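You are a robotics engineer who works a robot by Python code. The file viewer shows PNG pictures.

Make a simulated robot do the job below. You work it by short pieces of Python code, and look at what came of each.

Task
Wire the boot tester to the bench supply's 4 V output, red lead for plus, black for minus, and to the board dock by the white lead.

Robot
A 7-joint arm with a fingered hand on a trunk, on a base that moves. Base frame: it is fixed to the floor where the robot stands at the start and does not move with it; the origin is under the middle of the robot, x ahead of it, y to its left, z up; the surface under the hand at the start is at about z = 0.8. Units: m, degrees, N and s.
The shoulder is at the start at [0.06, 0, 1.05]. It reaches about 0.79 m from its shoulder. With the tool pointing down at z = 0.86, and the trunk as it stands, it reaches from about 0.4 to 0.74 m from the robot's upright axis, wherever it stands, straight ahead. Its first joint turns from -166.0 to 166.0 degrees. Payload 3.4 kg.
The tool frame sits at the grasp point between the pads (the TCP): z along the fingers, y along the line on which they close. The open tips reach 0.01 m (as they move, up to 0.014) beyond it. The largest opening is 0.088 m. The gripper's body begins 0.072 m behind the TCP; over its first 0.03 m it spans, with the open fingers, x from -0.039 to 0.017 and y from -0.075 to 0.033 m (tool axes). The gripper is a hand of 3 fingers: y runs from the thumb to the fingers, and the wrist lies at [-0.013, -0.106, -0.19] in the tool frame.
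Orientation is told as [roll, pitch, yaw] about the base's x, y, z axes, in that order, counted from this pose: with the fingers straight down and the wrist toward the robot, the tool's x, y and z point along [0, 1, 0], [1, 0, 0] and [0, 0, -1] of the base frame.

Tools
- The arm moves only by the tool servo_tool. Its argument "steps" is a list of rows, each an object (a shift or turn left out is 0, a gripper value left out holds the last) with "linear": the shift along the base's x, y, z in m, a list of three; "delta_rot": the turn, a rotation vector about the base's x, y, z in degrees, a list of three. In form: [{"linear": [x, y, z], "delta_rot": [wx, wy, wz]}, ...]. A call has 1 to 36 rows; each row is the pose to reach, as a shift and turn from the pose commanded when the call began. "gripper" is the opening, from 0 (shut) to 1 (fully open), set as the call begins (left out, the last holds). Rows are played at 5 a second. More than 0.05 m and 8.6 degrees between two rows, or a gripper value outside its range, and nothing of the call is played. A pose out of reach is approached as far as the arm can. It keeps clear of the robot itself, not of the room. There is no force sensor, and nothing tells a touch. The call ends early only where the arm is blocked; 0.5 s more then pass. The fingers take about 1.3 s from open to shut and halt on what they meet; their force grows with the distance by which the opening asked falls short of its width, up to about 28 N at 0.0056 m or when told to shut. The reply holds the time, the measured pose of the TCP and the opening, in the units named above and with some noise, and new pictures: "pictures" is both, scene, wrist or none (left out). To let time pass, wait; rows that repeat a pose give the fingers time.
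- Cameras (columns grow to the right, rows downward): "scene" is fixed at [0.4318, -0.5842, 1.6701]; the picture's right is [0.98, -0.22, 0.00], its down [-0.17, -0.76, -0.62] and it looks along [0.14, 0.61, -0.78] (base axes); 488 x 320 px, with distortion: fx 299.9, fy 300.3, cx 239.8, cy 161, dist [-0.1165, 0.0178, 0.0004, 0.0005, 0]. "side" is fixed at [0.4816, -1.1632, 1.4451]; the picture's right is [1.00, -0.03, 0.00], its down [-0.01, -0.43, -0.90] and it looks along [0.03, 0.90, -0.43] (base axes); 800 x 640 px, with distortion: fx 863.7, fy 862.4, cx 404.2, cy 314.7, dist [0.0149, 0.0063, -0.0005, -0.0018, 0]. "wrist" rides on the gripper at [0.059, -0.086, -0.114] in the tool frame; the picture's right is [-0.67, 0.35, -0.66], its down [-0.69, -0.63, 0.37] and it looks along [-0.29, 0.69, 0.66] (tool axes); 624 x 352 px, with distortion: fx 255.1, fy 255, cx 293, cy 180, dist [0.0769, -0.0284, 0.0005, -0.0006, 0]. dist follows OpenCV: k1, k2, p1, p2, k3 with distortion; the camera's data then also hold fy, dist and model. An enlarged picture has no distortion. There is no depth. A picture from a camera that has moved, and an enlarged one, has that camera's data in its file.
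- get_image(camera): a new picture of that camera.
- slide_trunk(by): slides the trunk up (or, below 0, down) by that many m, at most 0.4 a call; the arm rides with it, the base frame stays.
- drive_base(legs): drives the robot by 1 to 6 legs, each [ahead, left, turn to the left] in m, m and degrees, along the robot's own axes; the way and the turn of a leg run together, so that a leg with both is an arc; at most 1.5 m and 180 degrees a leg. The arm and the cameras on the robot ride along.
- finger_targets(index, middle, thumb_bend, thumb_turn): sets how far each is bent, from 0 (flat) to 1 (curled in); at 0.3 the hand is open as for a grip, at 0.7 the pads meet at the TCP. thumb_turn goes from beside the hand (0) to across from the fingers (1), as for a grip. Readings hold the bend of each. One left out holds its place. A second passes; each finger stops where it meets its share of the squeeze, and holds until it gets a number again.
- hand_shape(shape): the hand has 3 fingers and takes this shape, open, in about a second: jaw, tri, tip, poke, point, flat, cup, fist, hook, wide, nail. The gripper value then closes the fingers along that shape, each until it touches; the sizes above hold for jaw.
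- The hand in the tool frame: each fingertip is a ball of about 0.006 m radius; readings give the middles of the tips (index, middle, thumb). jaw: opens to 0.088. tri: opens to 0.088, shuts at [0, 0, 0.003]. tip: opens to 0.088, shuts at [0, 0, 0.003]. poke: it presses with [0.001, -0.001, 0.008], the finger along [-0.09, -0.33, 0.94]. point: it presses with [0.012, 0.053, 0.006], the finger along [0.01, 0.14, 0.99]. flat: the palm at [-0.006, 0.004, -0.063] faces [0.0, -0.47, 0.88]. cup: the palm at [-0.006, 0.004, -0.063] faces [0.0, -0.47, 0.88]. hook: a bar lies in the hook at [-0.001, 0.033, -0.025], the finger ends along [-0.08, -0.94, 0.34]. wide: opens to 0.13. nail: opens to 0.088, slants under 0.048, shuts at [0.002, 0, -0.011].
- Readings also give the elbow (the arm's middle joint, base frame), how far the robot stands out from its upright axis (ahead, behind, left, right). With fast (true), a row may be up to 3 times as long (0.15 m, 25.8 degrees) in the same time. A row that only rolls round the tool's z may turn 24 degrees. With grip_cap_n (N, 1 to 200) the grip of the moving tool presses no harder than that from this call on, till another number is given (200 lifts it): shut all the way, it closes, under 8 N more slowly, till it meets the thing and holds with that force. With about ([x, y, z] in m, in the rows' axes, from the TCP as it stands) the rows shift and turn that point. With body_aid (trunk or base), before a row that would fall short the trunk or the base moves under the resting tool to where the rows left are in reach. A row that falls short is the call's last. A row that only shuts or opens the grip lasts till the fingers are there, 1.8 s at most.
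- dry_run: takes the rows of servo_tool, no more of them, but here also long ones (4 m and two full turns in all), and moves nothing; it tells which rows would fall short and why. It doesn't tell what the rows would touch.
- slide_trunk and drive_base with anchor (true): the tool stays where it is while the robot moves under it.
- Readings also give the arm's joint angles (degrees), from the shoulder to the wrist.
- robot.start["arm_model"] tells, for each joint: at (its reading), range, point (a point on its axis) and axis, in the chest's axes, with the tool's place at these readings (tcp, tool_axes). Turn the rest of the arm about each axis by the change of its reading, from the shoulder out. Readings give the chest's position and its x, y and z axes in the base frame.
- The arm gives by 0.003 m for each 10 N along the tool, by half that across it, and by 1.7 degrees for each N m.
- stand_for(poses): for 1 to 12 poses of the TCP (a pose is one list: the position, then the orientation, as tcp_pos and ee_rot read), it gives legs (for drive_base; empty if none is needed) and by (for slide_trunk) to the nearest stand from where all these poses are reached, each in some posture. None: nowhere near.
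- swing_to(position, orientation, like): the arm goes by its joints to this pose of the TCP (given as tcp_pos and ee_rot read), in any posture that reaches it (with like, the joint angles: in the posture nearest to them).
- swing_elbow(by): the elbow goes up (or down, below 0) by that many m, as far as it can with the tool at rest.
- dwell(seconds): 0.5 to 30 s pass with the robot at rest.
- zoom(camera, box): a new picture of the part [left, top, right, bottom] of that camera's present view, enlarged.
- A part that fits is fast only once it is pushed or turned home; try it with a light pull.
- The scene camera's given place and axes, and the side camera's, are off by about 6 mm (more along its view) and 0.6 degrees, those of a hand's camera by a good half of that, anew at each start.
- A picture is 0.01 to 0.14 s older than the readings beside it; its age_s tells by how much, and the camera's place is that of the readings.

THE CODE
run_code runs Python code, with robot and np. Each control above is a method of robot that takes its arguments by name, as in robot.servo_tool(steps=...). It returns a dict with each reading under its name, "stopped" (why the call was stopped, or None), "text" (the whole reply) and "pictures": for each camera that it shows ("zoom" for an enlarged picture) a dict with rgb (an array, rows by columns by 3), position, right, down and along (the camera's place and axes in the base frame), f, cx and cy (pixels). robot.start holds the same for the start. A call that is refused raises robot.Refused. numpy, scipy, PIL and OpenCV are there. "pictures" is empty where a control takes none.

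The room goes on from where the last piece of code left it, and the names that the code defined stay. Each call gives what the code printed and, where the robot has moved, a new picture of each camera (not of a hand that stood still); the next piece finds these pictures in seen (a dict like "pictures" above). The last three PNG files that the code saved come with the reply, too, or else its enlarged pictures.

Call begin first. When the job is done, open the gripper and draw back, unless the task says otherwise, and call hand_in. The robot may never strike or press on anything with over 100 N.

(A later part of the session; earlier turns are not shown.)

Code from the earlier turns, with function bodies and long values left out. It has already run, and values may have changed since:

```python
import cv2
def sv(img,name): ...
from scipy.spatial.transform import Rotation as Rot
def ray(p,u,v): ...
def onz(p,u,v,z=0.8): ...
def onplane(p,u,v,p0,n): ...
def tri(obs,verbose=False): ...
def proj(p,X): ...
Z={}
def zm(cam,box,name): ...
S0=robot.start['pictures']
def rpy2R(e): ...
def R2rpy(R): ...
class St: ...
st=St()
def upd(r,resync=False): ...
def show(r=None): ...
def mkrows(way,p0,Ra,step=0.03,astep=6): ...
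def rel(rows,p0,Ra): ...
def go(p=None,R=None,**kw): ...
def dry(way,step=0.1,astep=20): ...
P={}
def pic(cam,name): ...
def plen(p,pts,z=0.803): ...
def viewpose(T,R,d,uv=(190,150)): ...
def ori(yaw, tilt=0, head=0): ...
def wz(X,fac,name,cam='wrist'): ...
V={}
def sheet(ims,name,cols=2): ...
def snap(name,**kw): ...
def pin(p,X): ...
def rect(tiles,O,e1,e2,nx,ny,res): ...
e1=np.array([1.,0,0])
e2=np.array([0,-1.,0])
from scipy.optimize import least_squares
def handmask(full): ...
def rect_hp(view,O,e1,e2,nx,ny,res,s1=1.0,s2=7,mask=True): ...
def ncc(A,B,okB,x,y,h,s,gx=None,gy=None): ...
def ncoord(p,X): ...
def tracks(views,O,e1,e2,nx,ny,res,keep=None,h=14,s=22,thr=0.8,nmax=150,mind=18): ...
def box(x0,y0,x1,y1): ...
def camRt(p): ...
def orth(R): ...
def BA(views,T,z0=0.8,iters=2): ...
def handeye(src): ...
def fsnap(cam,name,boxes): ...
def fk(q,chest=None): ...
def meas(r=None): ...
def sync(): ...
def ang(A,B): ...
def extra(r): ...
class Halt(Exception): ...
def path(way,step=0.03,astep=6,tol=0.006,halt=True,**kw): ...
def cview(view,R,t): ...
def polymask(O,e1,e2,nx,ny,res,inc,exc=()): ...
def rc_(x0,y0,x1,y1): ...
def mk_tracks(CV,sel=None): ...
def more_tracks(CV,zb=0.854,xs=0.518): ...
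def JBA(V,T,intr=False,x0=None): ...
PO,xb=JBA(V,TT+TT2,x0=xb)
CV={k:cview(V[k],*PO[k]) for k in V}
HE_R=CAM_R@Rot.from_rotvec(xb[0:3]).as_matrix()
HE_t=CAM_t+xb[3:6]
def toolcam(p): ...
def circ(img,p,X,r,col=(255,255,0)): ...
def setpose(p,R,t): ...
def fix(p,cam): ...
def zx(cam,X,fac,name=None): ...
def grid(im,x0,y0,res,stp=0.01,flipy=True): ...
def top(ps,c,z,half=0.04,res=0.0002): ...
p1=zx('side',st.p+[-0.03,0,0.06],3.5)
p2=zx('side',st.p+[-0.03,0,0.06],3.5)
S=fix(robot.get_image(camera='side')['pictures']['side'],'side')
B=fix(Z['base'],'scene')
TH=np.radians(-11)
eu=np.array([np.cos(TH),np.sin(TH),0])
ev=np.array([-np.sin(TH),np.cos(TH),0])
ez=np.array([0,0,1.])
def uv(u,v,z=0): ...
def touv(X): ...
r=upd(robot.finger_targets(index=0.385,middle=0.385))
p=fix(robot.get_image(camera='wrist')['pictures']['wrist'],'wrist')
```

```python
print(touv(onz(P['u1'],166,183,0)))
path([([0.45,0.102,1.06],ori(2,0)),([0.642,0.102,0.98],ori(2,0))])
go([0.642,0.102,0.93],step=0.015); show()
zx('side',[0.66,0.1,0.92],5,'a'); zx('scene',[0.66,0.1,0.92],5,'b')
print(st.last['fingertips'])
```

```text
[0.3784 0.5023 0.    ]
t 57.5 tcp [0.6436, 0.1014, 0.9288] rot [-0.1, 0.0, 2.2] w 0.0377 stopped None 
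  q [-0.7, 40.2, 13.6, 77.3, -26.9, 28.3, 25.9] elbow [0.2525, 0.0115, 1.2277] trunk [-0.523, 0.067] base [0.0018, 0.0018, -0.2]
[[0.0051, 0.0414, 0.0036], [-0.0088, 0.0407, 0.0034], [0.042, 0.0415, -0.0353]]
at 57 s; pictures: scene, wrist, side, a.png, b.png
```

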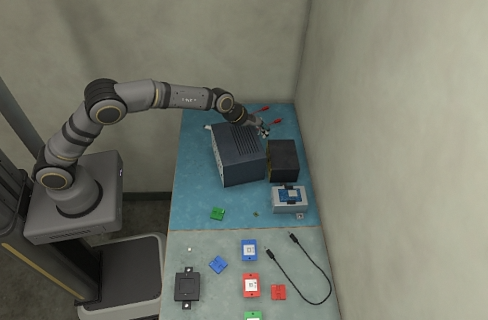

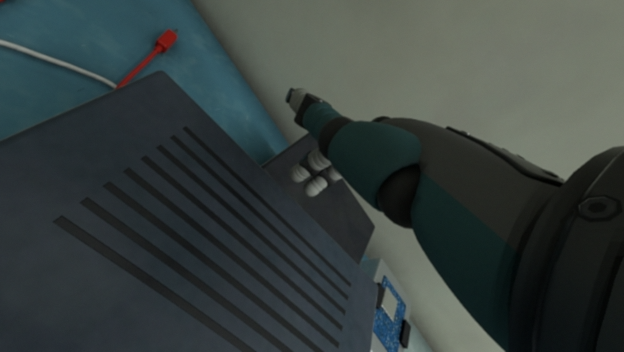

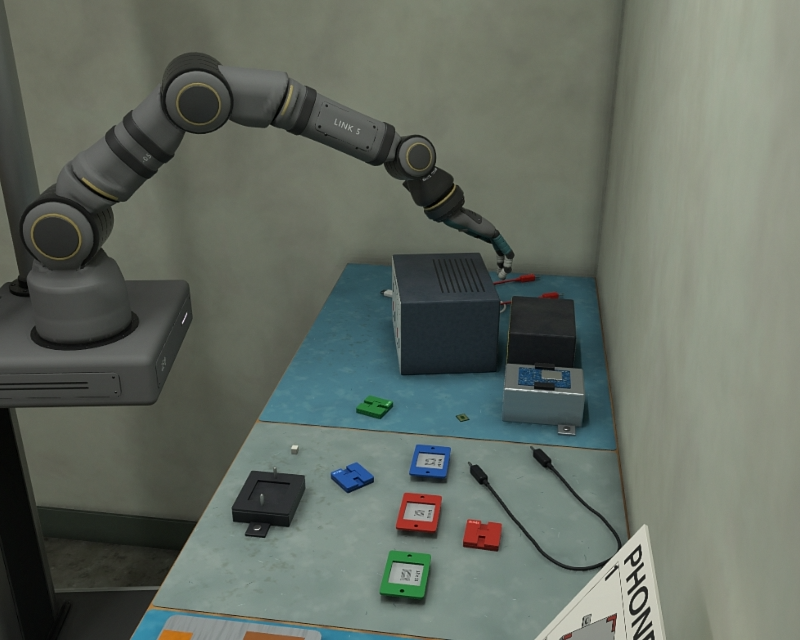

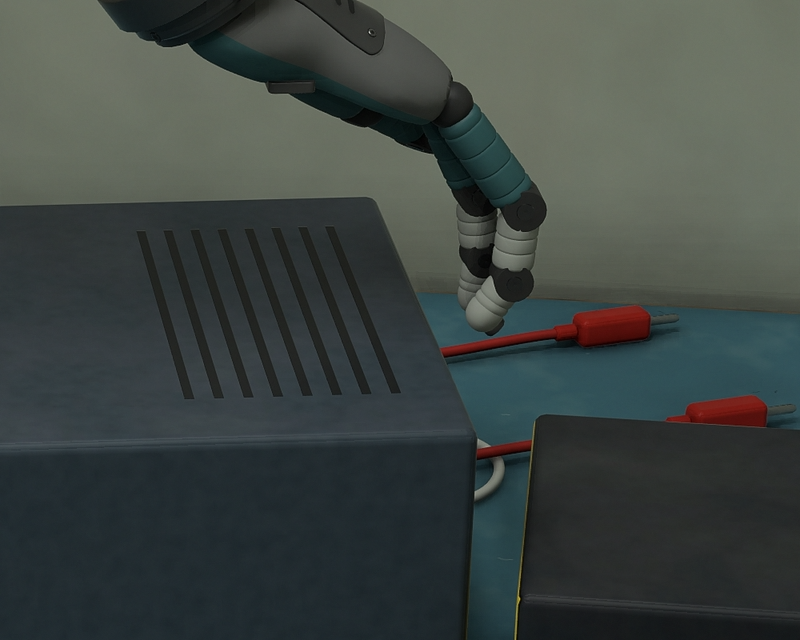

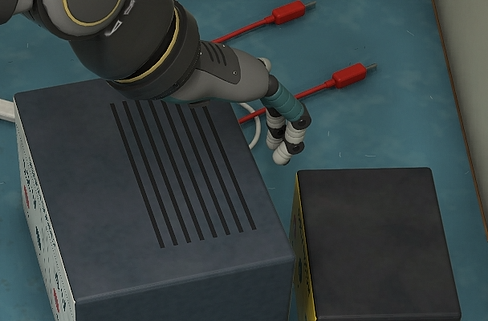

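```python
SUP0=np.array([0.592,0.100,2.0]); ZTOP=0.9228
def supaxes(s): a=np.radians(s[2]); return np.array([np.cos(a),np.sin(a),0]),np.array([-np.sin(a),np.cos(a),0])
def suprect(tiles,s,half=(0.085,0.11),res=0.0005):
    a,b=supaxes(s); O_=np.array([s[0],s[1],ZTOP])-half[0]*a+half[1]*b
    return rect(tiles,O_,a,-b,int(2*half[0]/res),int(2*half[1]/res),res)[0]
def hp(im):
    g=np.log(im.astype(np.float32).mean(2)+10); return cv2.GaussianBlur(g,(0,0),1)-cv2.GaussianBlur(g,(0,0),5)
REF=suprect(CV['sd0']['tiles'],SUP0)
def suppose(guess,cam='side',name='sup'):
    p=zx(cam,[guess[0],guess[1],ZTOP-0.02],3 if cam=='side' else 4)
    T=np.clip(hp(REF),-.15,.15)[22:-22,22:-22]; T=T[110:,100:]
    s=np.array(guess,float)
    for rng,dth in ((14,2),(2,0.4)):
        best=None
        for th in s[2]+np.arange(-rng,rng+1e-6,dth):
            I=np.clip(hp(suprect([p],(s[0],s[1],th),(0.115,0.14))),-.15,.15); c=cv2.matchTemplate(I,T,cv2.TM_CCOEFF_NORMED)[110:110+165,100:100+165]; i,j=np.unravel_index(c.argmax(),c.shape)
            if best is None or c[i,j]>best[0]: best=(c[i,j],th,(j-82)*0.0005,-(i-82)*0.0005)
        a,b=supaxes((0,0,best[1])); s=np.array([*(s[:2]+best[2]*a[:2]+best[3]*b[:2]),best[1]])
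    print('supply',s,'score',round(float(best[0]),2),'moved',np.linalg.norm(s[:2]-SUP0[:2]).round(4),'turned',round(s[2]-SUP0[2],1))
    if name: sheet([REF,suprect([p],s)],name)
    return s
go([0.642,0.102,0.902],step=0.01)
go([0.602,0.1006,0.902],step=0.004,tol=0.012); show(); print(st.last['fingertips'])
sup=suppose([0.562,0.1,2]); zx('side',[0.62,0.05,0.87],3.5,'a')
```

```text
t 61.1 tcp [0.6111, 0.0986, 0.9024] rot [0.1, -0.3, 2.2] w 0.0378 stopped None 
  q [-3.4, 34.7, 9.0, 90.9, -28.9, 19.5, 31.4] elbow [0.2343, 0.0158, 1.2446] trunk [-0.523, 0.067] base [0.0018, 0.0018, -0.2]
[[0.0047, 0.0446, 0.0028], [-0.0088, 0.0407, 0.0034], [0.042, 0.0415, -0.0353]]
supply [0.5736 0.0989 1.2   ] score 0.92 moved 0.0185 turned -0.8
at 61 s; pictures: scene, wrist, side, sup.png, a.png
```

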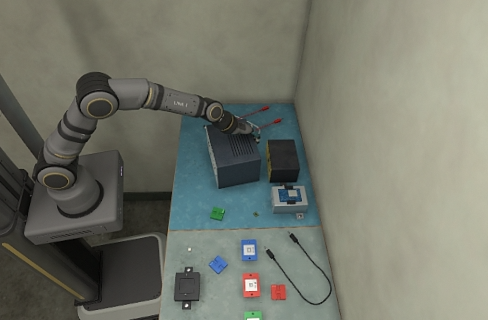

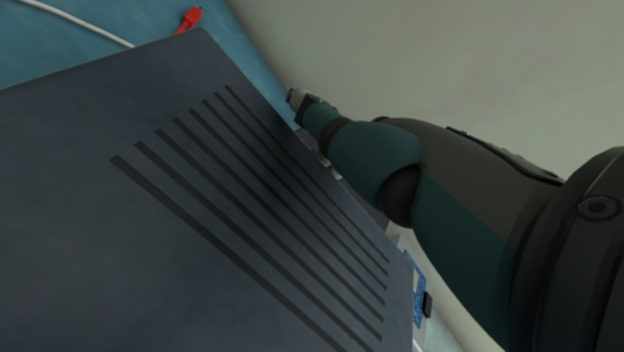

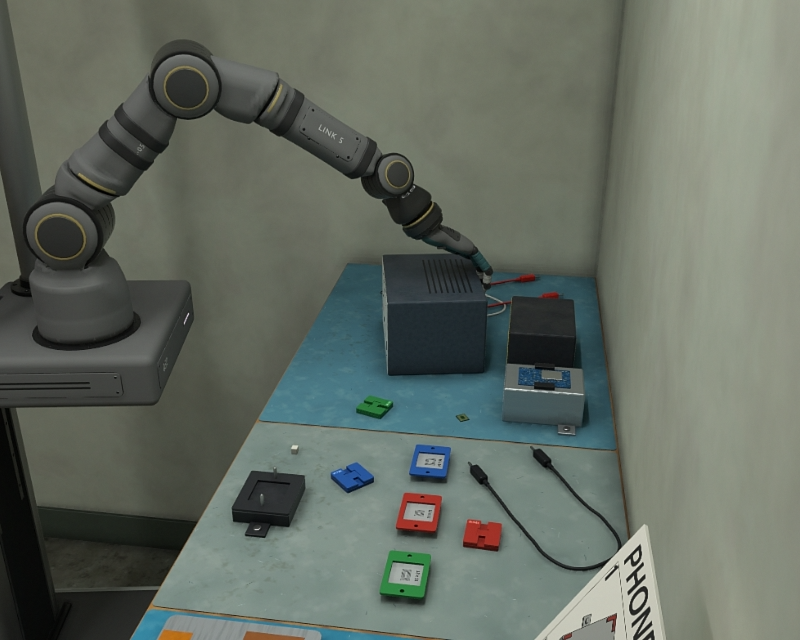

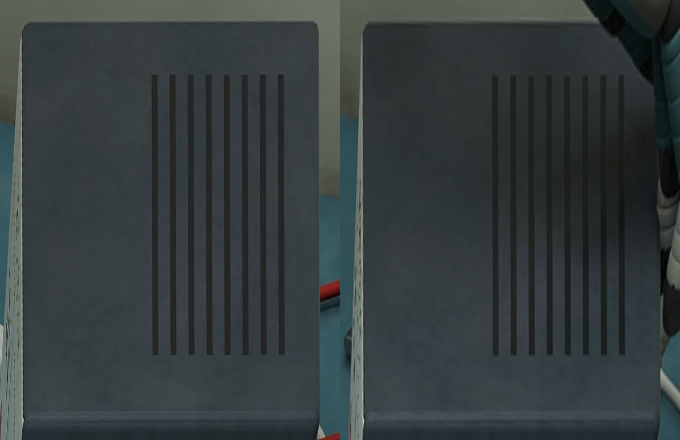

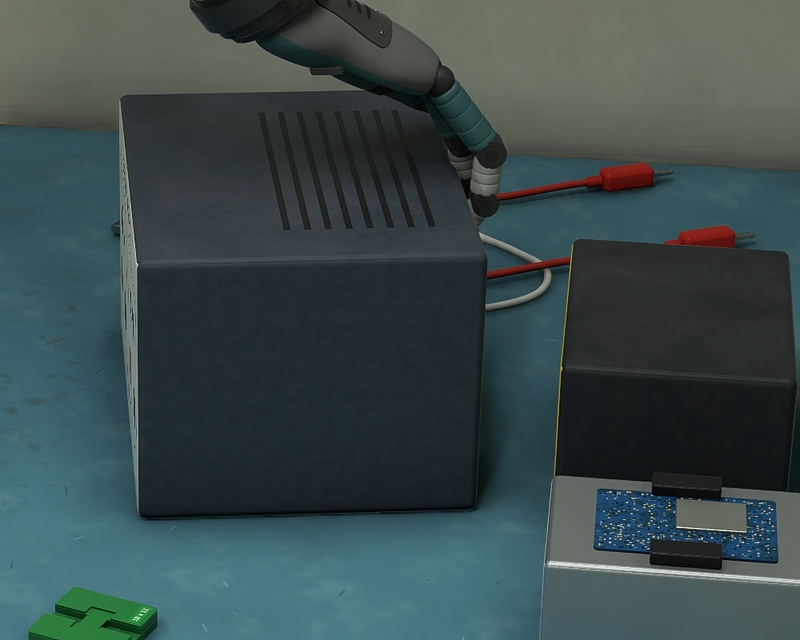

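```python
for k in range(2):
    go(st.p+[-0.03,0,0],step=0.004,tol=0.016); show(); print(st.last['fingertips'],st.last['chest position'])
    sup=suppose(sup+[-0.03,0,0])
```

```text
t 63.4 tcp [0.5791, 0.0982, 0.903] rot [0.2, -0.2, 2.2] w 0.0379 stopped None 
  q [-5.9, 28.5, 6.4, 100.3, -29.9, 16.1, 34.7] elbow [0.2138, 0.0181, 1.264] trunk [-0.523, 0.067] base [0.0018, 0.0018, -0.2]
[[0.0047, 0.0446, 0.0028], [-0.0099, 0.0421, 0.0042], [0.042, 0.0415, -0.0353]] [0.0028, 0.0004, 1.0475]
supply [0.5421 0.0989 0.8   ] score 0.93 moved 0.05 turned -1.2
t 65.7 tcp [0.5495, 0.0995, 0.9039] rot [0.2, -0.3, 2.2] w 0.0375 stopped None 
  q [-9.7, 23.3, 2.9, 108.3, -31.6, 13.2, 38.5] elbow [0.1921, 0.0244, 1.2748] trunk [-0.523, 0.067] base [0.0018, 0.0018, -0.2]
[[0.0038, 0.0456, 0.0023], [-0.0089, 0.0421, 0.0034], [0.042, 0.0415, -0.0353]] [0.0031, 0.0005, 1.0476]
supply [0.5141 0.0994 1.2   ] score 0.91 moved 0.0779 turned -0.8
at 66 s; pictures: scene, wrist, side, sup.png
```

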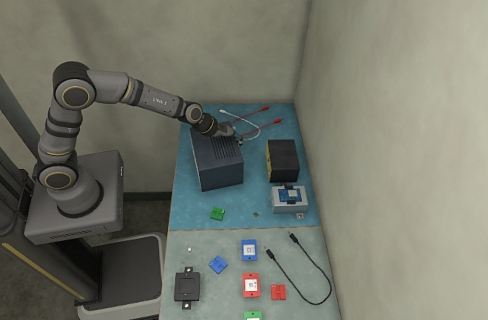

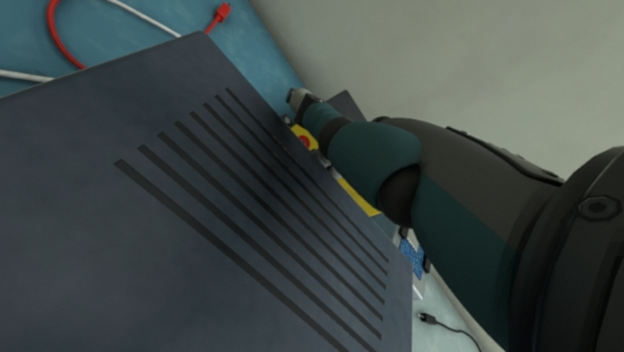

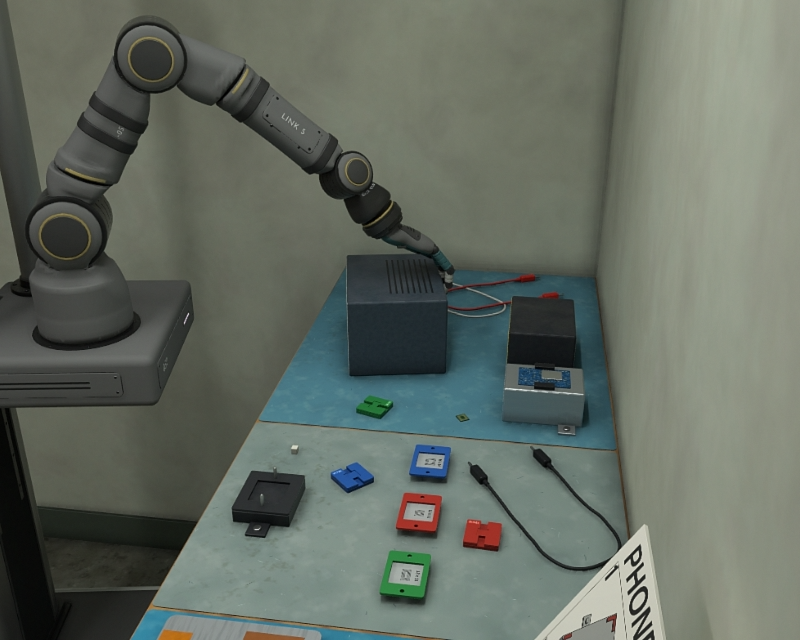

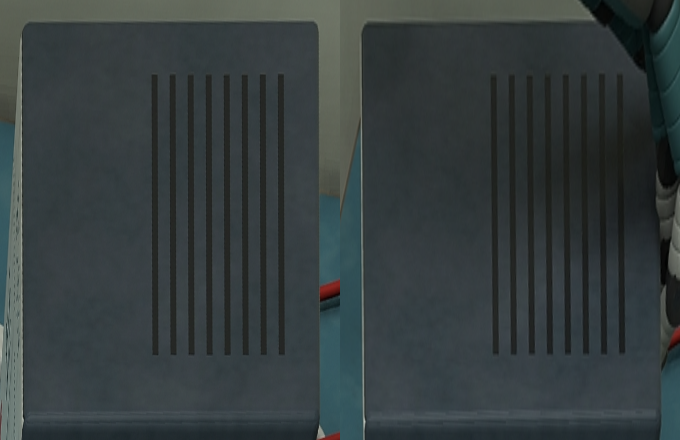

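```python
go(st.p+[0.025,0,0],step=0.006,tol=0.01); go(st.p+[0,0,0.09],step=0.02)
r=upd(robot.hand_shape(shape='jaw')); r=upd(robot.servo_tool(steps=[dict(linear=[0,0,0])],gripper=1.0))
sup=suppose(sup,name=None)
R=ori(-10,0); p=viewpose([0.697,0.055,0.84],R,0.27,(200,120)); print(p)
p[2]=max(p[2],0.96)
go(p,R); show(); snap('t0')
def wv(name):
    v=V[name]; t,R=np.array(v['r']['tcp_pos']),rpy2R(v['r']['ee_rot']); return cview(v,R@HE_R,t+R@HE_t)
def face(tiles,u,v0,v1,z0,z1,res=0.00025):
    im,_=rect(tiles,uv(u,v1,z1),-ev,-ez,int((v1-v0)/res),int((z1-z0)/res),res)
    for v in np.arange(np.ceil(v0*100)/100,v1,0.01):
        x=int(round((v1-v)/res)); cv2.line(im,(x,0),(x,6),(255,255,255),1); cv2.putText(im,'%d'%round(v*1000),(x-12,18),0,0.35,(255,255,255),1)
    for z in np.arange(np.ceil(z0*100)/100,z1,0.01):
        y=int(round((z1-z)/res)); cv2.line(im,(0,y),(6,y),(255,255,255),1); cv2.putText(im,'%d'%round(z*1000),(8,y+4),0,0.35,(255,255,255),1)
    return im
sv(face(wv('t0')['tiles'],0.673,0.10,0.27,0.79,0.89),'face.png')
```

```text
supply [0.514  0.0999 1.2   ] score 0.97 moved 0.078 turned -0.8
[ 0.592  -0.0167  0.9273]
t 74.5 tcp [0.5914, -0.0185, 0.9583] rot [0.1, -0.1, -9.6] w 0.0811 stopped None 
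  q [10.7, 24.8, 10.8, 95.0, -21.2, 25.1, 23.5] elbow [0.1986, -0.0195, 1.2679] trunk [-0.523, 0.067] base [0.0018, 0.0018, -0.2]
t0 meas-cmd [ 0.0002 -0.0019 -0.0011] cam in meas tool [ 0.0588 -0.0868 -0.1139] cam in cmd tool [ 0.0561 -0.0868 -0.1128] [10.6, 24.8, 10.8, 95.0, -21.3, 25.0, 23.7]
at 79 s; pictures: scene, wrist, side, face.png
```

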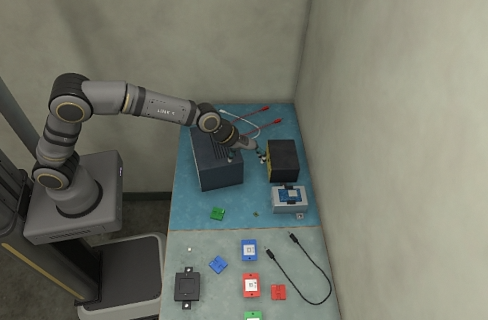

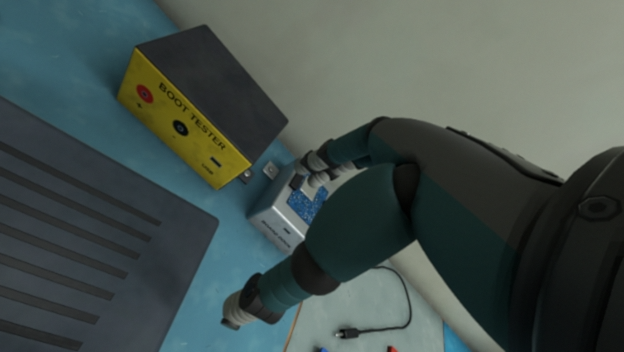

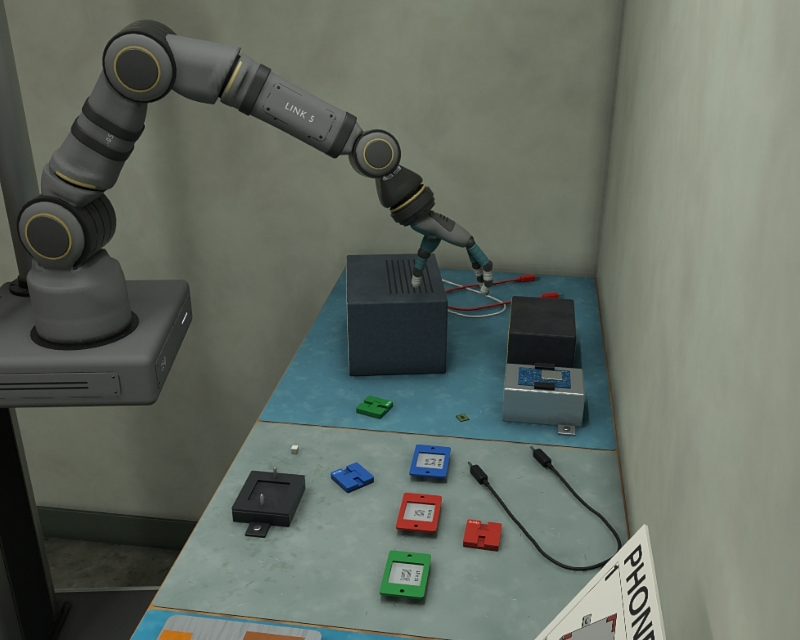

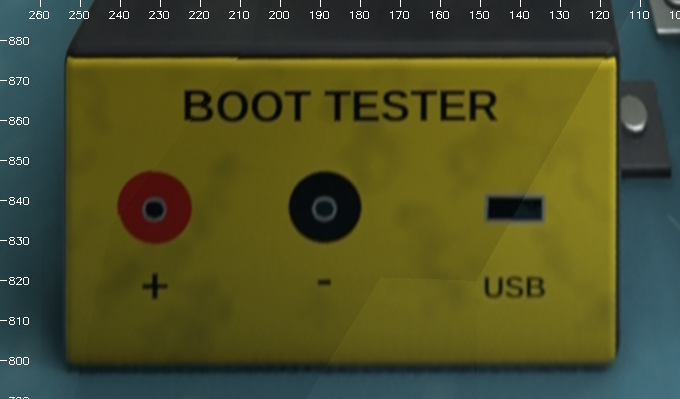

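```python
go([0.565,0.04,0.99],ori(0,0))
r=upd(robot.hand_shape(shape='hook')); r=upd(robot.finger_targets(index=0.385,middle=0.385)); r=upd(robot.finger_targets(index=0.385,middle=0.385)); print(r['fingertips'],r['bend'])
a,b=supaxes(sup); back=np.r_[sup[:2],0]+0.075*a-0.06*b; print(back)
go([back[0]-0.0345+0.012,back[1]+0.002,0.94]); show()
```

```text
[[0.0062, 0.0416, 0.0029], [-0.0084, 0.0414, 0.0025], [0.0423, 0.0397, -0.0353]] [0.38, 0.38, 0.74, 0.21]
[0.5903 0.0415 0.    ]
t 88.1 tcp [0.5672, 0.042, 0.9407] rot [0.2, -0.4, 0.1] w 0.0375 stopped None 
  q [7.6, 22.1, 13.5, 103.4, -21.3, 18.8, 21.3] elbow [0.1879, -0.0104, 1.279] trunk [-0.523, 0.067] base [0.0018, 0.0018, -0.2]
at 88 s; pictures: scene, wrist, side
```

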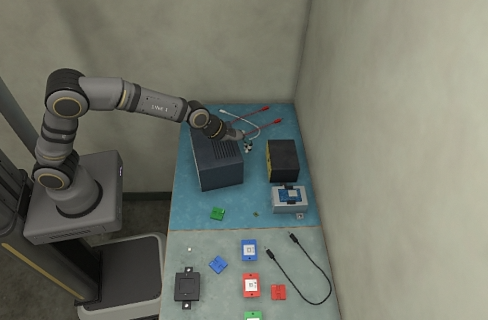

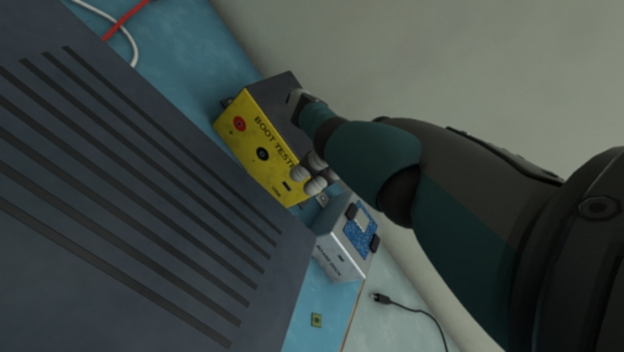

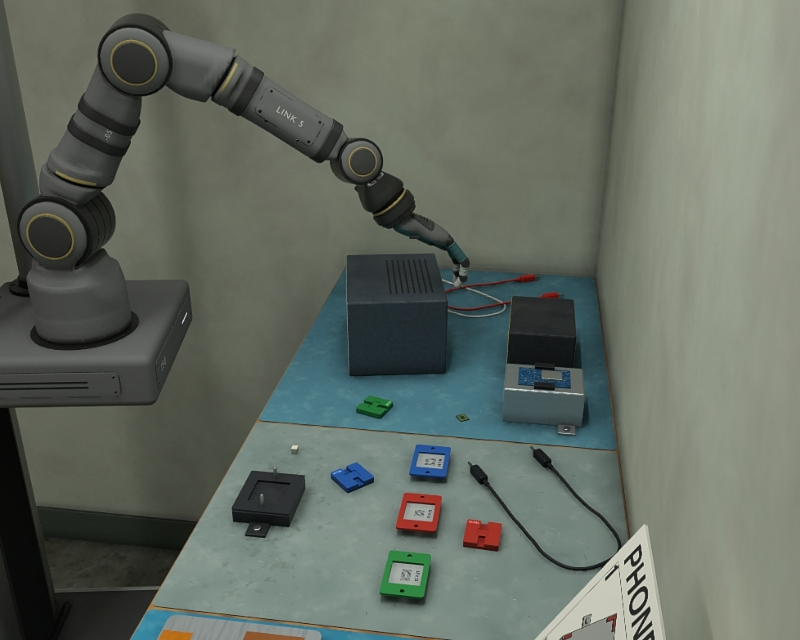

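```python
go([st.p[0],st.p[1],0.903],step=0.01)
go(st.p+[-0.04,0,0],step=0.004,tol=0.016); show(); sup=suppose(sup+[-0.02,0,-4])
go(st.p+[-0.022,0,0],step=0.004,tol=0.016); show(); sup=suppose(sup+[-0.016,0,-3])
def corners(s):
    a,b=supaxes(s); c=np.array([s[0],s[1],0]); return np.array([c+i*0.075*a+j*0.1*b for i,j in((-1,-1),(1,-1),(1,1),(-1,1))])
print(touv(corners(sup)))
```

```text
t 92.1 tcp [0.5339, 0.0369, 0.9046] rot [0.3, -0.3, -0.9] w 0.0387 stopped None 
  q [-0.1, 19.4, 4.6, 114.5, -25.8, 9.7, 28.9] elbow [0.1779, 0.0038, 1.2862] trunk [-0.523, 0.067] base [0.0018, 0.0017, -0.2]
supply [ 0.5014  0.0978 -5.2   ] score 0.81 moved 0.0906 turned -7.2
t 94.0 tcp [0.5135, 0.0375, 0.9045] rot [0.4, -0.3, -1.0] w 0.0394 stopped None 
  q [-1.9, 15.5, 2.6, 120.0, -26.4, 8.0, 30.4] elbow [0.1608, 0.0047, 1.292] trunk [-0.523, 0.067] base [0.0018, 0.0018, -0.2]
supply [  0.487    0.0995 -11.4   ] score 0.77 moved 0.105 turned -13.4
[[0.3834 0.0911 0.    ]
 [0.5334 0.09   0.    ]
 [0.5348 0.29   0.    ]
 [0.3848 0.2911 0.    ]]
at 94 s; pictures: scene, wrist, side, sup.png
```

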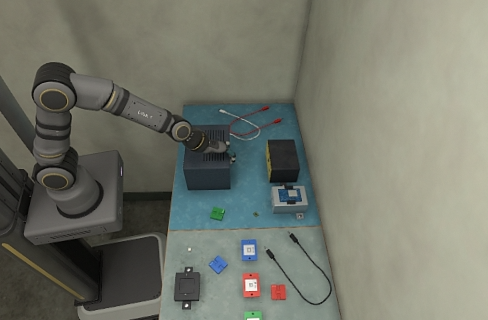

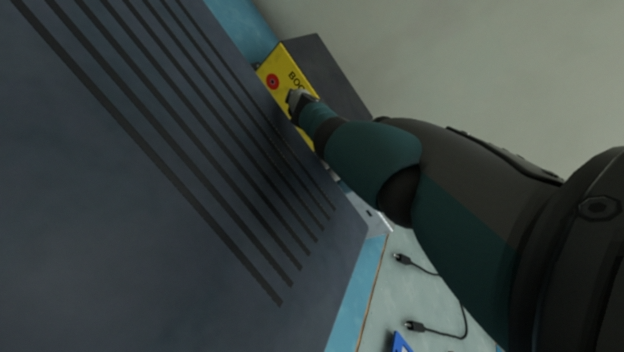

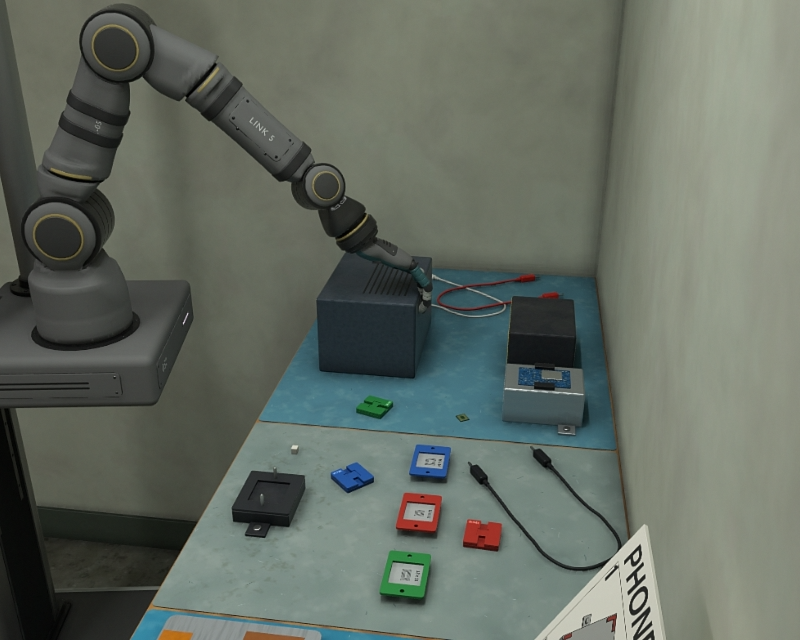

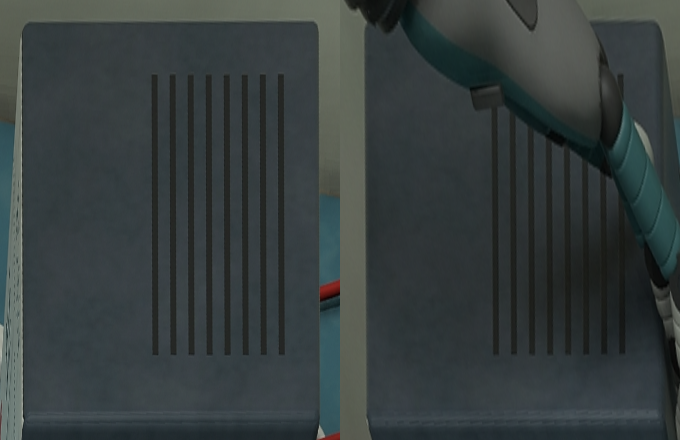

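```python
go(st.p+[0.025,0,0],step=0.006,tol=0.01); go(st.p+[0,0,0.10],step=0.02)
r=upd(robot.hand_shape(shape='jaw')); r=upd(robot.servo_tool(steps=[dict(linear=[0,0,0])],gripper=1.0))
go([0.44,0.0,1.10])
r=upd(robot.drive_base(legs=[[0,0,-11],[0.125,0.16,0]]),resync=True); show(); print(extra(r),touv([*r['robot x, y, heading'][:2],0]))
sup=suppose(sup,name=None)
```

```text
t 103.1 tcp [0.583, 0.047, 1.1005] rot [0.0, -0.2, -10.8] w 0.0819 stopped None 
  q [18.2, -16.2, 12.5, 115.7, 9.7, 43.3, -10.1] elbow [0.1787, 0.1487, 1.3092] trunk [-0.523, 0.067] base [0.1557, 0.1363, -10.9]
[] [0.1268 0.1635 0.    ]
supply [  0.487    0.0995 -11.    ] score 0.97 moved 0.105 turned -13.0
at 104 s; pictures: scene, wrist, side, 245_zoom.png
```

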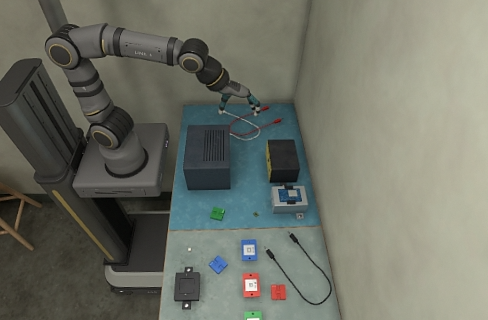

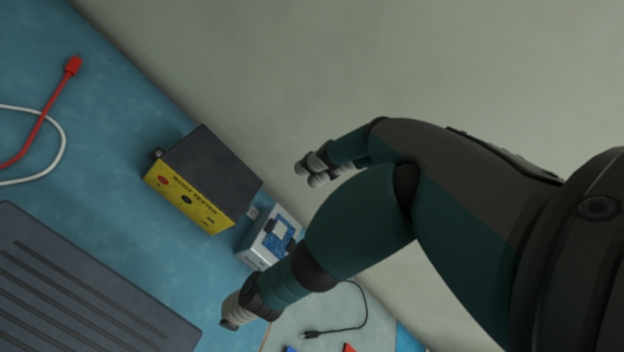

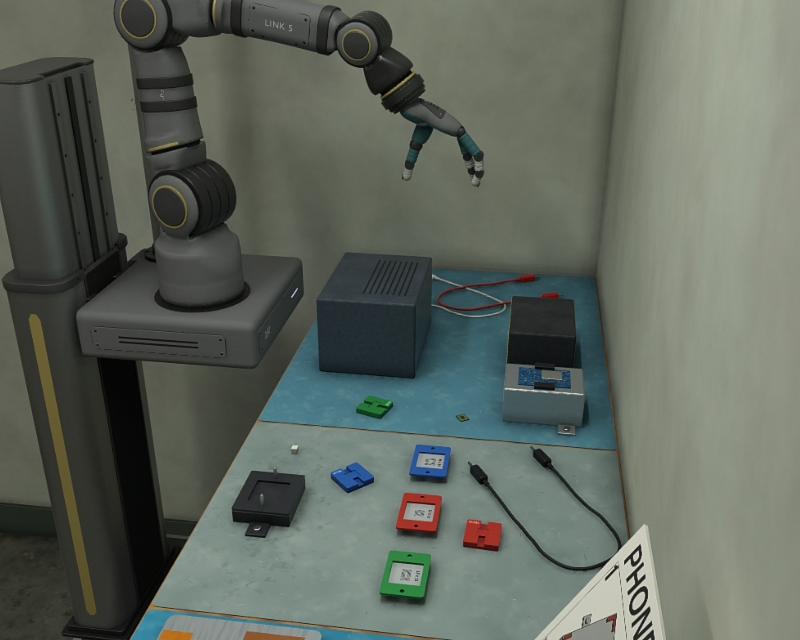

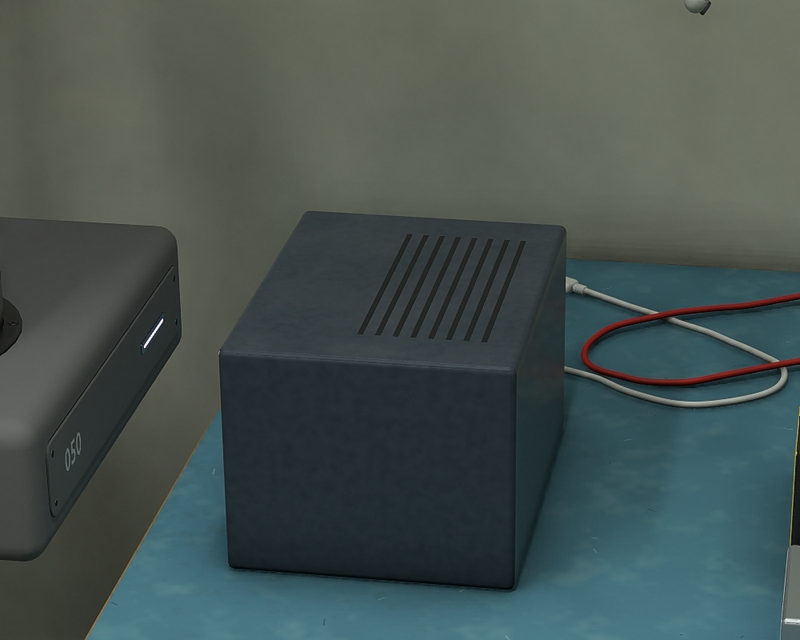

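```python
def oriT(yawT,tilt=0,headT=0): return ori(yawT-11,tilt,headT-11)
go(uv(0.50,0.10,1.10),oriT(0))
fsnap('side','sd1',[(x,y,x+134,y+107) for x in (300,400,490) for y in (250,340)])
fsnap('scene','sc1',[(x,y,x+82,y+54) for x in (170,235) for y in (98,135,172,205)])
CV['sd1']=cview(V['sd1'],*PO['sd0']); CV['sc1']=cview(V['sc1'],*PO['sc0'])
go(uv(0.60,0.12,0.97),oriT(0)); snap('t1')
go(uv(0.62,0.04,0.93),oriT(25,10)); snap('t2')
go(uv(0.58,-0.04,0.90),oriT(10,15)); snap('t3')
sheet([V[k]['full']['rgb'] for k in ('t1','t2','t3')],'cs'); show()
```

```text
t1 meas-cmd [-0.0004  0.0007 -0.0003] cam in meas tool [ 0.0591 -0.0862 -0.1124] cam in cmd tool [ 0.0594 -0.0873 -0.1118] [13.4, 1.5, 4.0, 123.6, 17.8, 19.0, -24.6]
t2 meas-cmd [-0.0007  0.0004 -0.001 ] cam in meas tool [ 0.0581 -0.0861 -0.1143] cam in cmd tool [ 0.0586 -0.0877 -0.1129] [35.0, 17.5, 6.2, 115.9, 70.0, 34.5, -112.4]
t3 meas-cmd [-0.001  -0.0007 -0.0005] cam in meas tool [ 0.0602 -0.0867 -0.1155] cam in cmd tool [ 0.0597 -0.0881 -0.1149] [45.9, 20.2, 3.4, 122.4, 91.7, 36.4, -133.1]
t 133.6 tcp [0.5607, -0.1506, 0.8995] rot [-3.0, -14.8, -0.4] w 0.0819 stopped None 
  q [45.9, 20.2, 3.4, 122.4, 91.7, 36.4, -133.1] elbow [0.2765, 0.0201, 1.2829] trunk [-0.523, 0.067] base [0.1556, 0.1362, -10.9]
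at 138 s; pictures: scene, wrist, side, cs.png
```

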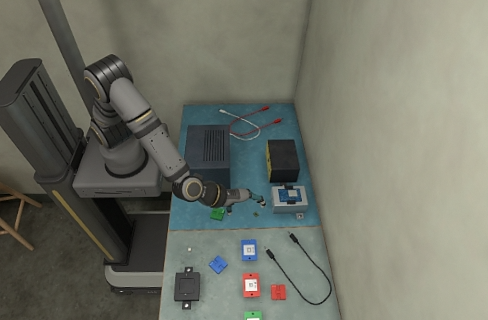

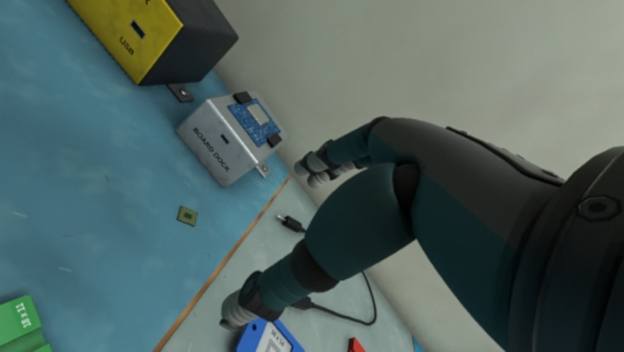

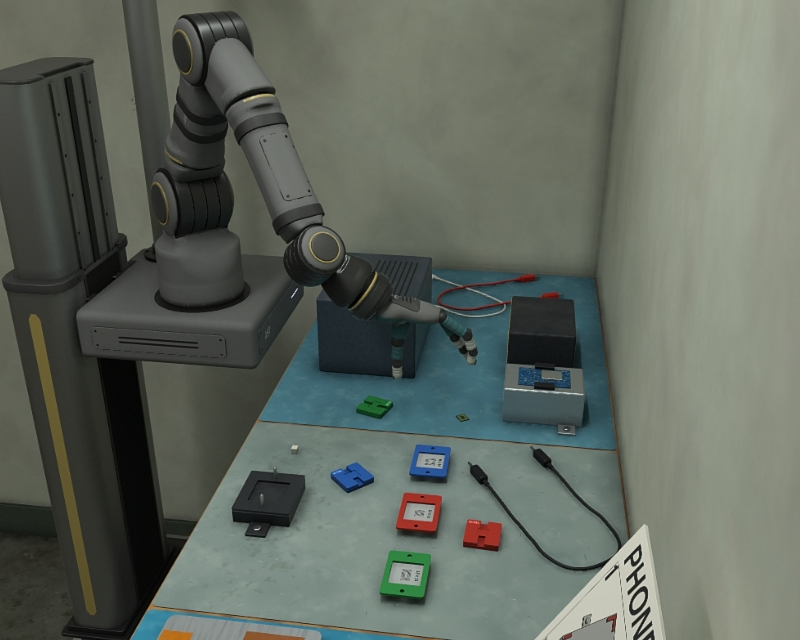

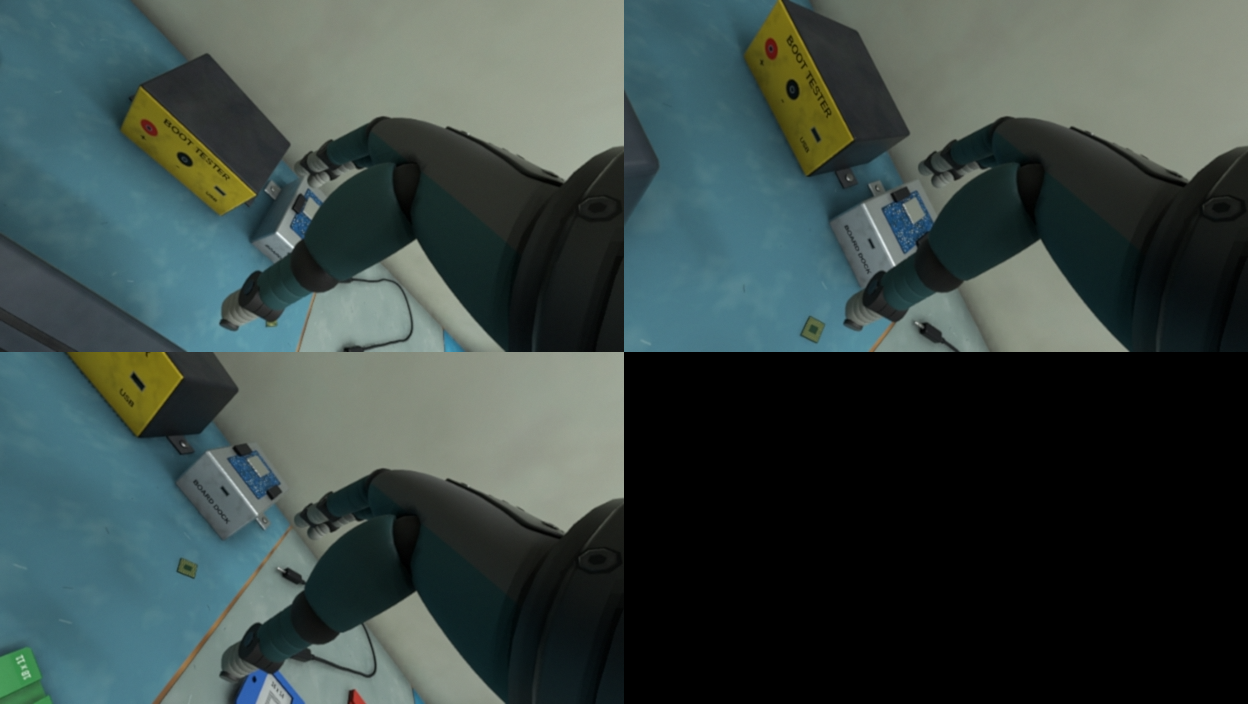

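```python
ZT=0.8+xb[6]; print(ZT)
OM=np.array([0.33,0.47,ZT]); NXM,NYM=1450,2300; RM=0.0004
MAPS=[]
def addmap(k,inc,exc):
    I,ok=rect_hp(CV[k],OM,e1,e2,NXM,NYM,RM,s1=1.2,mask=CV[k].get('wrist',True)); MAPS.append((I,ok&(polymask(OM,e1,e2,NXM,NYM,RM,inc,exc)>0)))
def uvp(l): return [uv(u,v)[:2] for u,v in l]
addmap('sc1',[uvp([(0.335,-0.05),(0.66,-0.05),(0.665,0.27),(0.82,0.38),(0.82,0.53),(0.335,0.53)])],[uvp([(0.37,0.08),(0.56,0.08),(0.57,0.44),(0.36,0.44)]),rc_(0.445,-0.13,0.525,-0.05)])
addmap('sc0',[uvp([(0.335,-0.065),(0.82,-0.065),(0.82,-0.35),(0.335,-0.35)]),uvp([(0.335,0),(0.46,0),(0.44,0.3),(0.335,0.3)])],[rc_(0.52,-0.31,0.60,-0.19),rc_(0.41,-0.31,0.49,-0.23),rc_(0.50,-0.48,0.635,-0.3)])
def localize(view,verbose=True,thr=0.72):
    f=view['full']; R0_,t0_=camRt(f); obs=[];Xs=[]
    c=onz(f,170,170,ZT); n=900
    i0=int(np.clip((OM[1]-c[1])/RM-n/2,0,NYM-n)); j0=int(np.clip((c[0]-OM[0])/RM-n/2,0,NXM-n))
    O_=OM+RM*(j0*e1+i0*e2); I,ok=rect_hp(view,O_,e1,e2,n,n,RM,s1=1.2)
    for M,mok in MAPS:
        A=M[i0:i0+n,j0:j0+n]; m=cv2.erode((mok[i0:i0+n,j0:j0+n]&ok).astype(np.uint8),np.ones((37,37),np.uint8),borderValue=0)
        pts=cv2.goodFeaturesToTrack(np.clip(A,-.04,.04),200,0.005,20,mask=m,blockSize=11)
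        if pts is None: continue
        for x,y in pts[:,0].astype(int):
            q=ncc(A,I,ok,x,y,16,14)
            if q and q[2]>thr: Xs.append(O_+RM*(x*e1+y*e2)); obs.append(ncoord(f,O_+RM*(q[0]*e1+q[1]*e2)))
    if len(Xs)<8: print('localize: few',len(Xs)); return view
    Xs=np.array(Xs);obs=np.array(obs)
    def res(x):
        R=Rot.from_rotvec(x[:3]).as_matrix()@R0_; c=(Xs-(t0_+x[3:]))@R
        return (c[:,:2]/c[:,2:]-obs)*np.linalg.norm(Xs-t0_,axis=1)[:,None]
    x=np.zeros(6);w=np.ones(len(Xs))
    for s in (0.003,0.001,0.0005,0.0003,0.0002):
        x=least_squares(lambda x:np.r_[(res(x)*np.sqrt(w)[:,None]).ravel()/0.00025,x[:3]/0.0015,x[3:]/0.001],x,x_scale=0.001).x; e=np.linalg.norm(res(x),axis=1); w=1/(1+(e/s)**2)**2
    if verbose: print('loc n',len(Xs),'in',(e<0.0003).sum(),'rot',np.degrees(x[:3]).round(2),'t',(x[3:]*1e3).round(2))
    return cview(view,Rot.from_rotvec(x[:3]).as_matrix()@R0_,t0_+x[3:])
for k in ('t0','t1','t2','t3'): CV[k]=localize(wv(k))
sheet([face(CV[k]['tiles'],0.673,0.11,0.26,0.81,0.87,0.0002) for k in ('t0','t1','t2','t3')],'face',cols=2)
sheet([face(CV[k]['tiles'],0.675,-0.015,0.07,0.80,0.86,0.0002) for k in ('c0','c2','c4','c8','t2','t3')],'face2',cols=3)
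```

```text
0.7986115218261742
loc n 42 in 20 rot [-0.1   0.04  0.05] t [ 0.73  0.27 -0.5 ]
loc n 133 in 75 rot [-0.07 -0.08  0.11] t [ 0.49  0.55 -0.7 ]
loc n 126 in 72 rot [ 0.02 -0.01  0.04] t [ 0.49 -0.79  0.32]
loc n 110 in 80 rot [ 0.07 -0.03 -0.01] t [0.06 0.87 0.28]
at 138 s; pictures: face.png, face2.png
```

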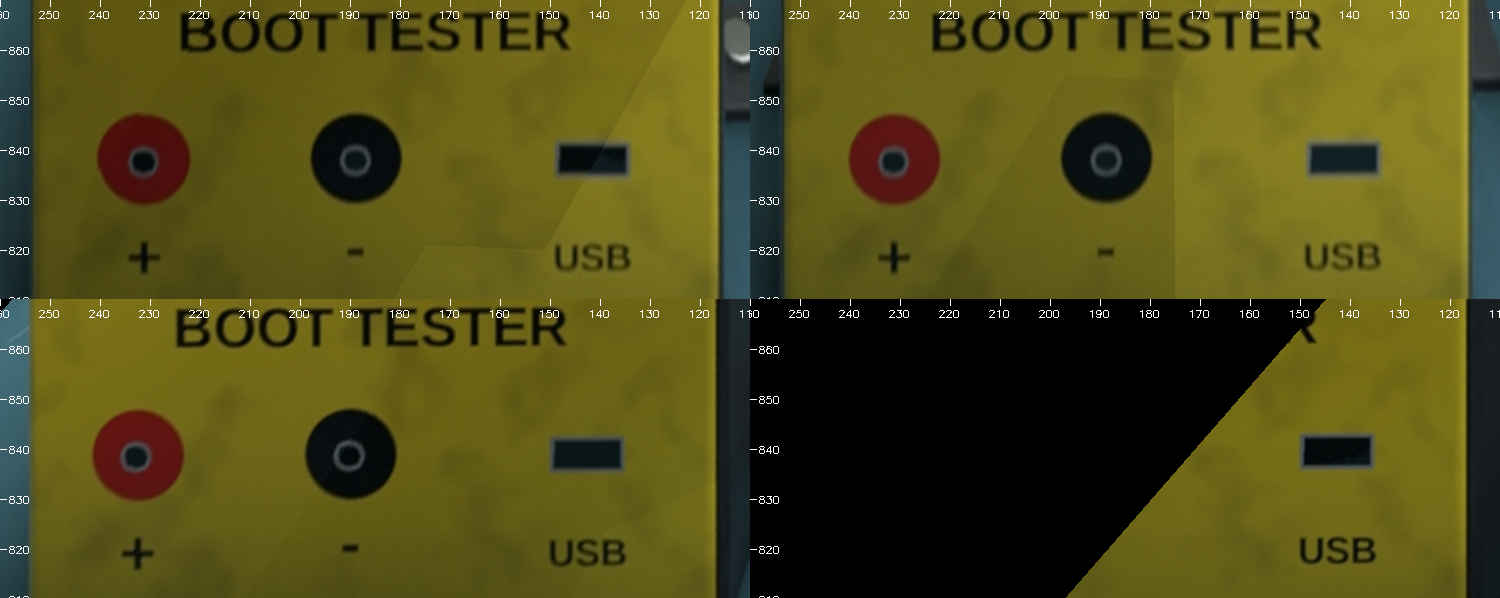

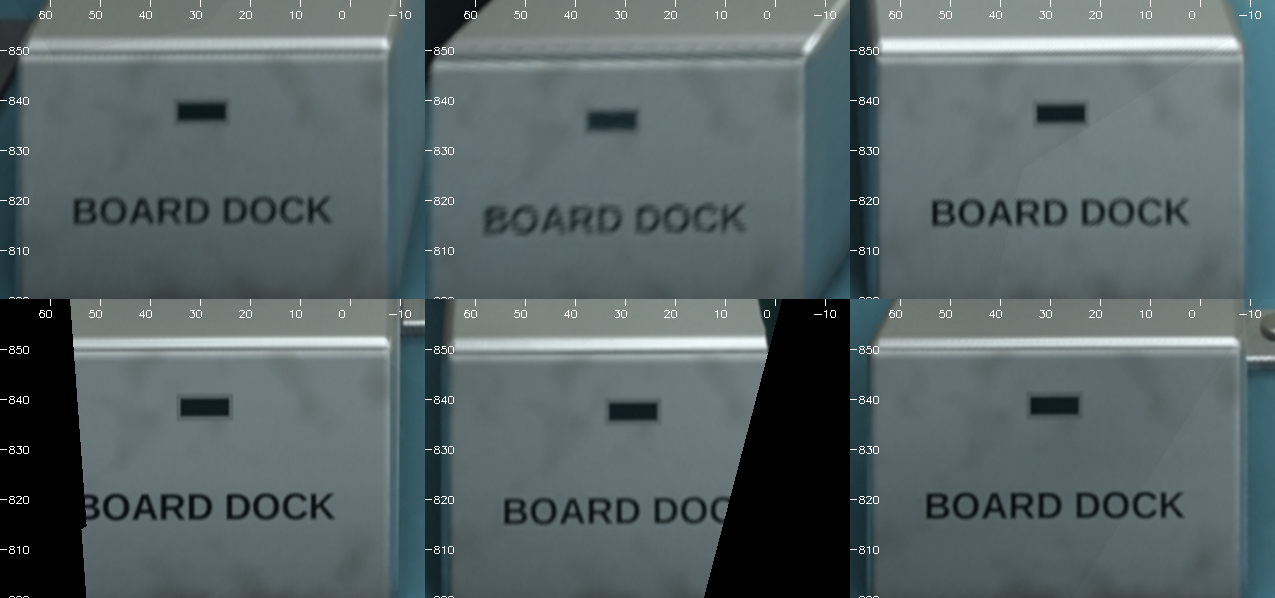

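```python
def tri_pts(obs):
    A=np.zeros((3,3));b=np.zeros(3);L=[]
    for o,X in obs:
        d=np.array(X)-o; d/=np.linalg.norm(d); M=np.eye(3)-np.outer(d,d); A+=M;b+=M@o;L.append((o,M))
    X=np.linalg.solve(A,b); return X,np.array([np.linalg.norm(M@(X-o)) for o,M in L])*1e3
def fp(k,u,v1,z1,px,py,res=0.0002): return (CV[k]['full']['position'],uv(u,v1-px*res,z1-py*res))
SK={}
for n,l in dict(tp=[('t0',144,159.5),('t1',144.5,159.5),('t2',138,155)],tm=[('t0',356,158.5),('t1',356.5,158),('t2',351,154)],tu=[('t0',592.5,159.5),('t1',593.5,159.5),('t2',587,154),('t3',587,151.5)]).items():
    X,e=tri_pts([fp(k,0.673,0.26,0.87,a,b) for k,a,b in l]); SK[n]=X; print(n,touv(X),e)
X,e=tri_pts([fp(k,0.675,0.07,0.86,a,b) for k,a,b in [('c0',202,112),('c2',187,120.5),('c4',211,113.5),('c8',204.5,107),('t2',208,111),('t3',205,105.5)]]); SK['du']=X; print(touv(X),e)
def toptv(tiles,u0,u1,v0,v1,z,res=0.0002):
    im,_=rect(tiles,uv(u0,v1,z),eu,-ev,int((u1-u0)/res),int((v1-v0)/res),res); return grid(im,u0,v1,res)
sheet([toptv(CV[k]['tiles'],0.64,0.80,0.10,0.27,0.877) for k in ('sc1','sd1','t1')],'tt',cols=3)
sheet([toptv(CV[k]['tiles'],0.64,0.80,-0.03,0.09,0.852) for k in ('sc1','sd1','c5')],'tt2',cols=3)
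```

```text
tp [0.671  0.2303 0.841 ] [0.1997 0.1332 0.0803]
tm [0.6713 0.1885 0.8409] [0.2075 0.1238 0.1042]
tu [0.6712 0.1416 0.8408] [0.2336 0.0757 0.2114 0.1689]
[0.6722 0.0286 0.8406] [0.21   0.081  0.0998 0.1295 0.2087 0.0987]
at 138 s; pictures: none, as the robot has not moved
```

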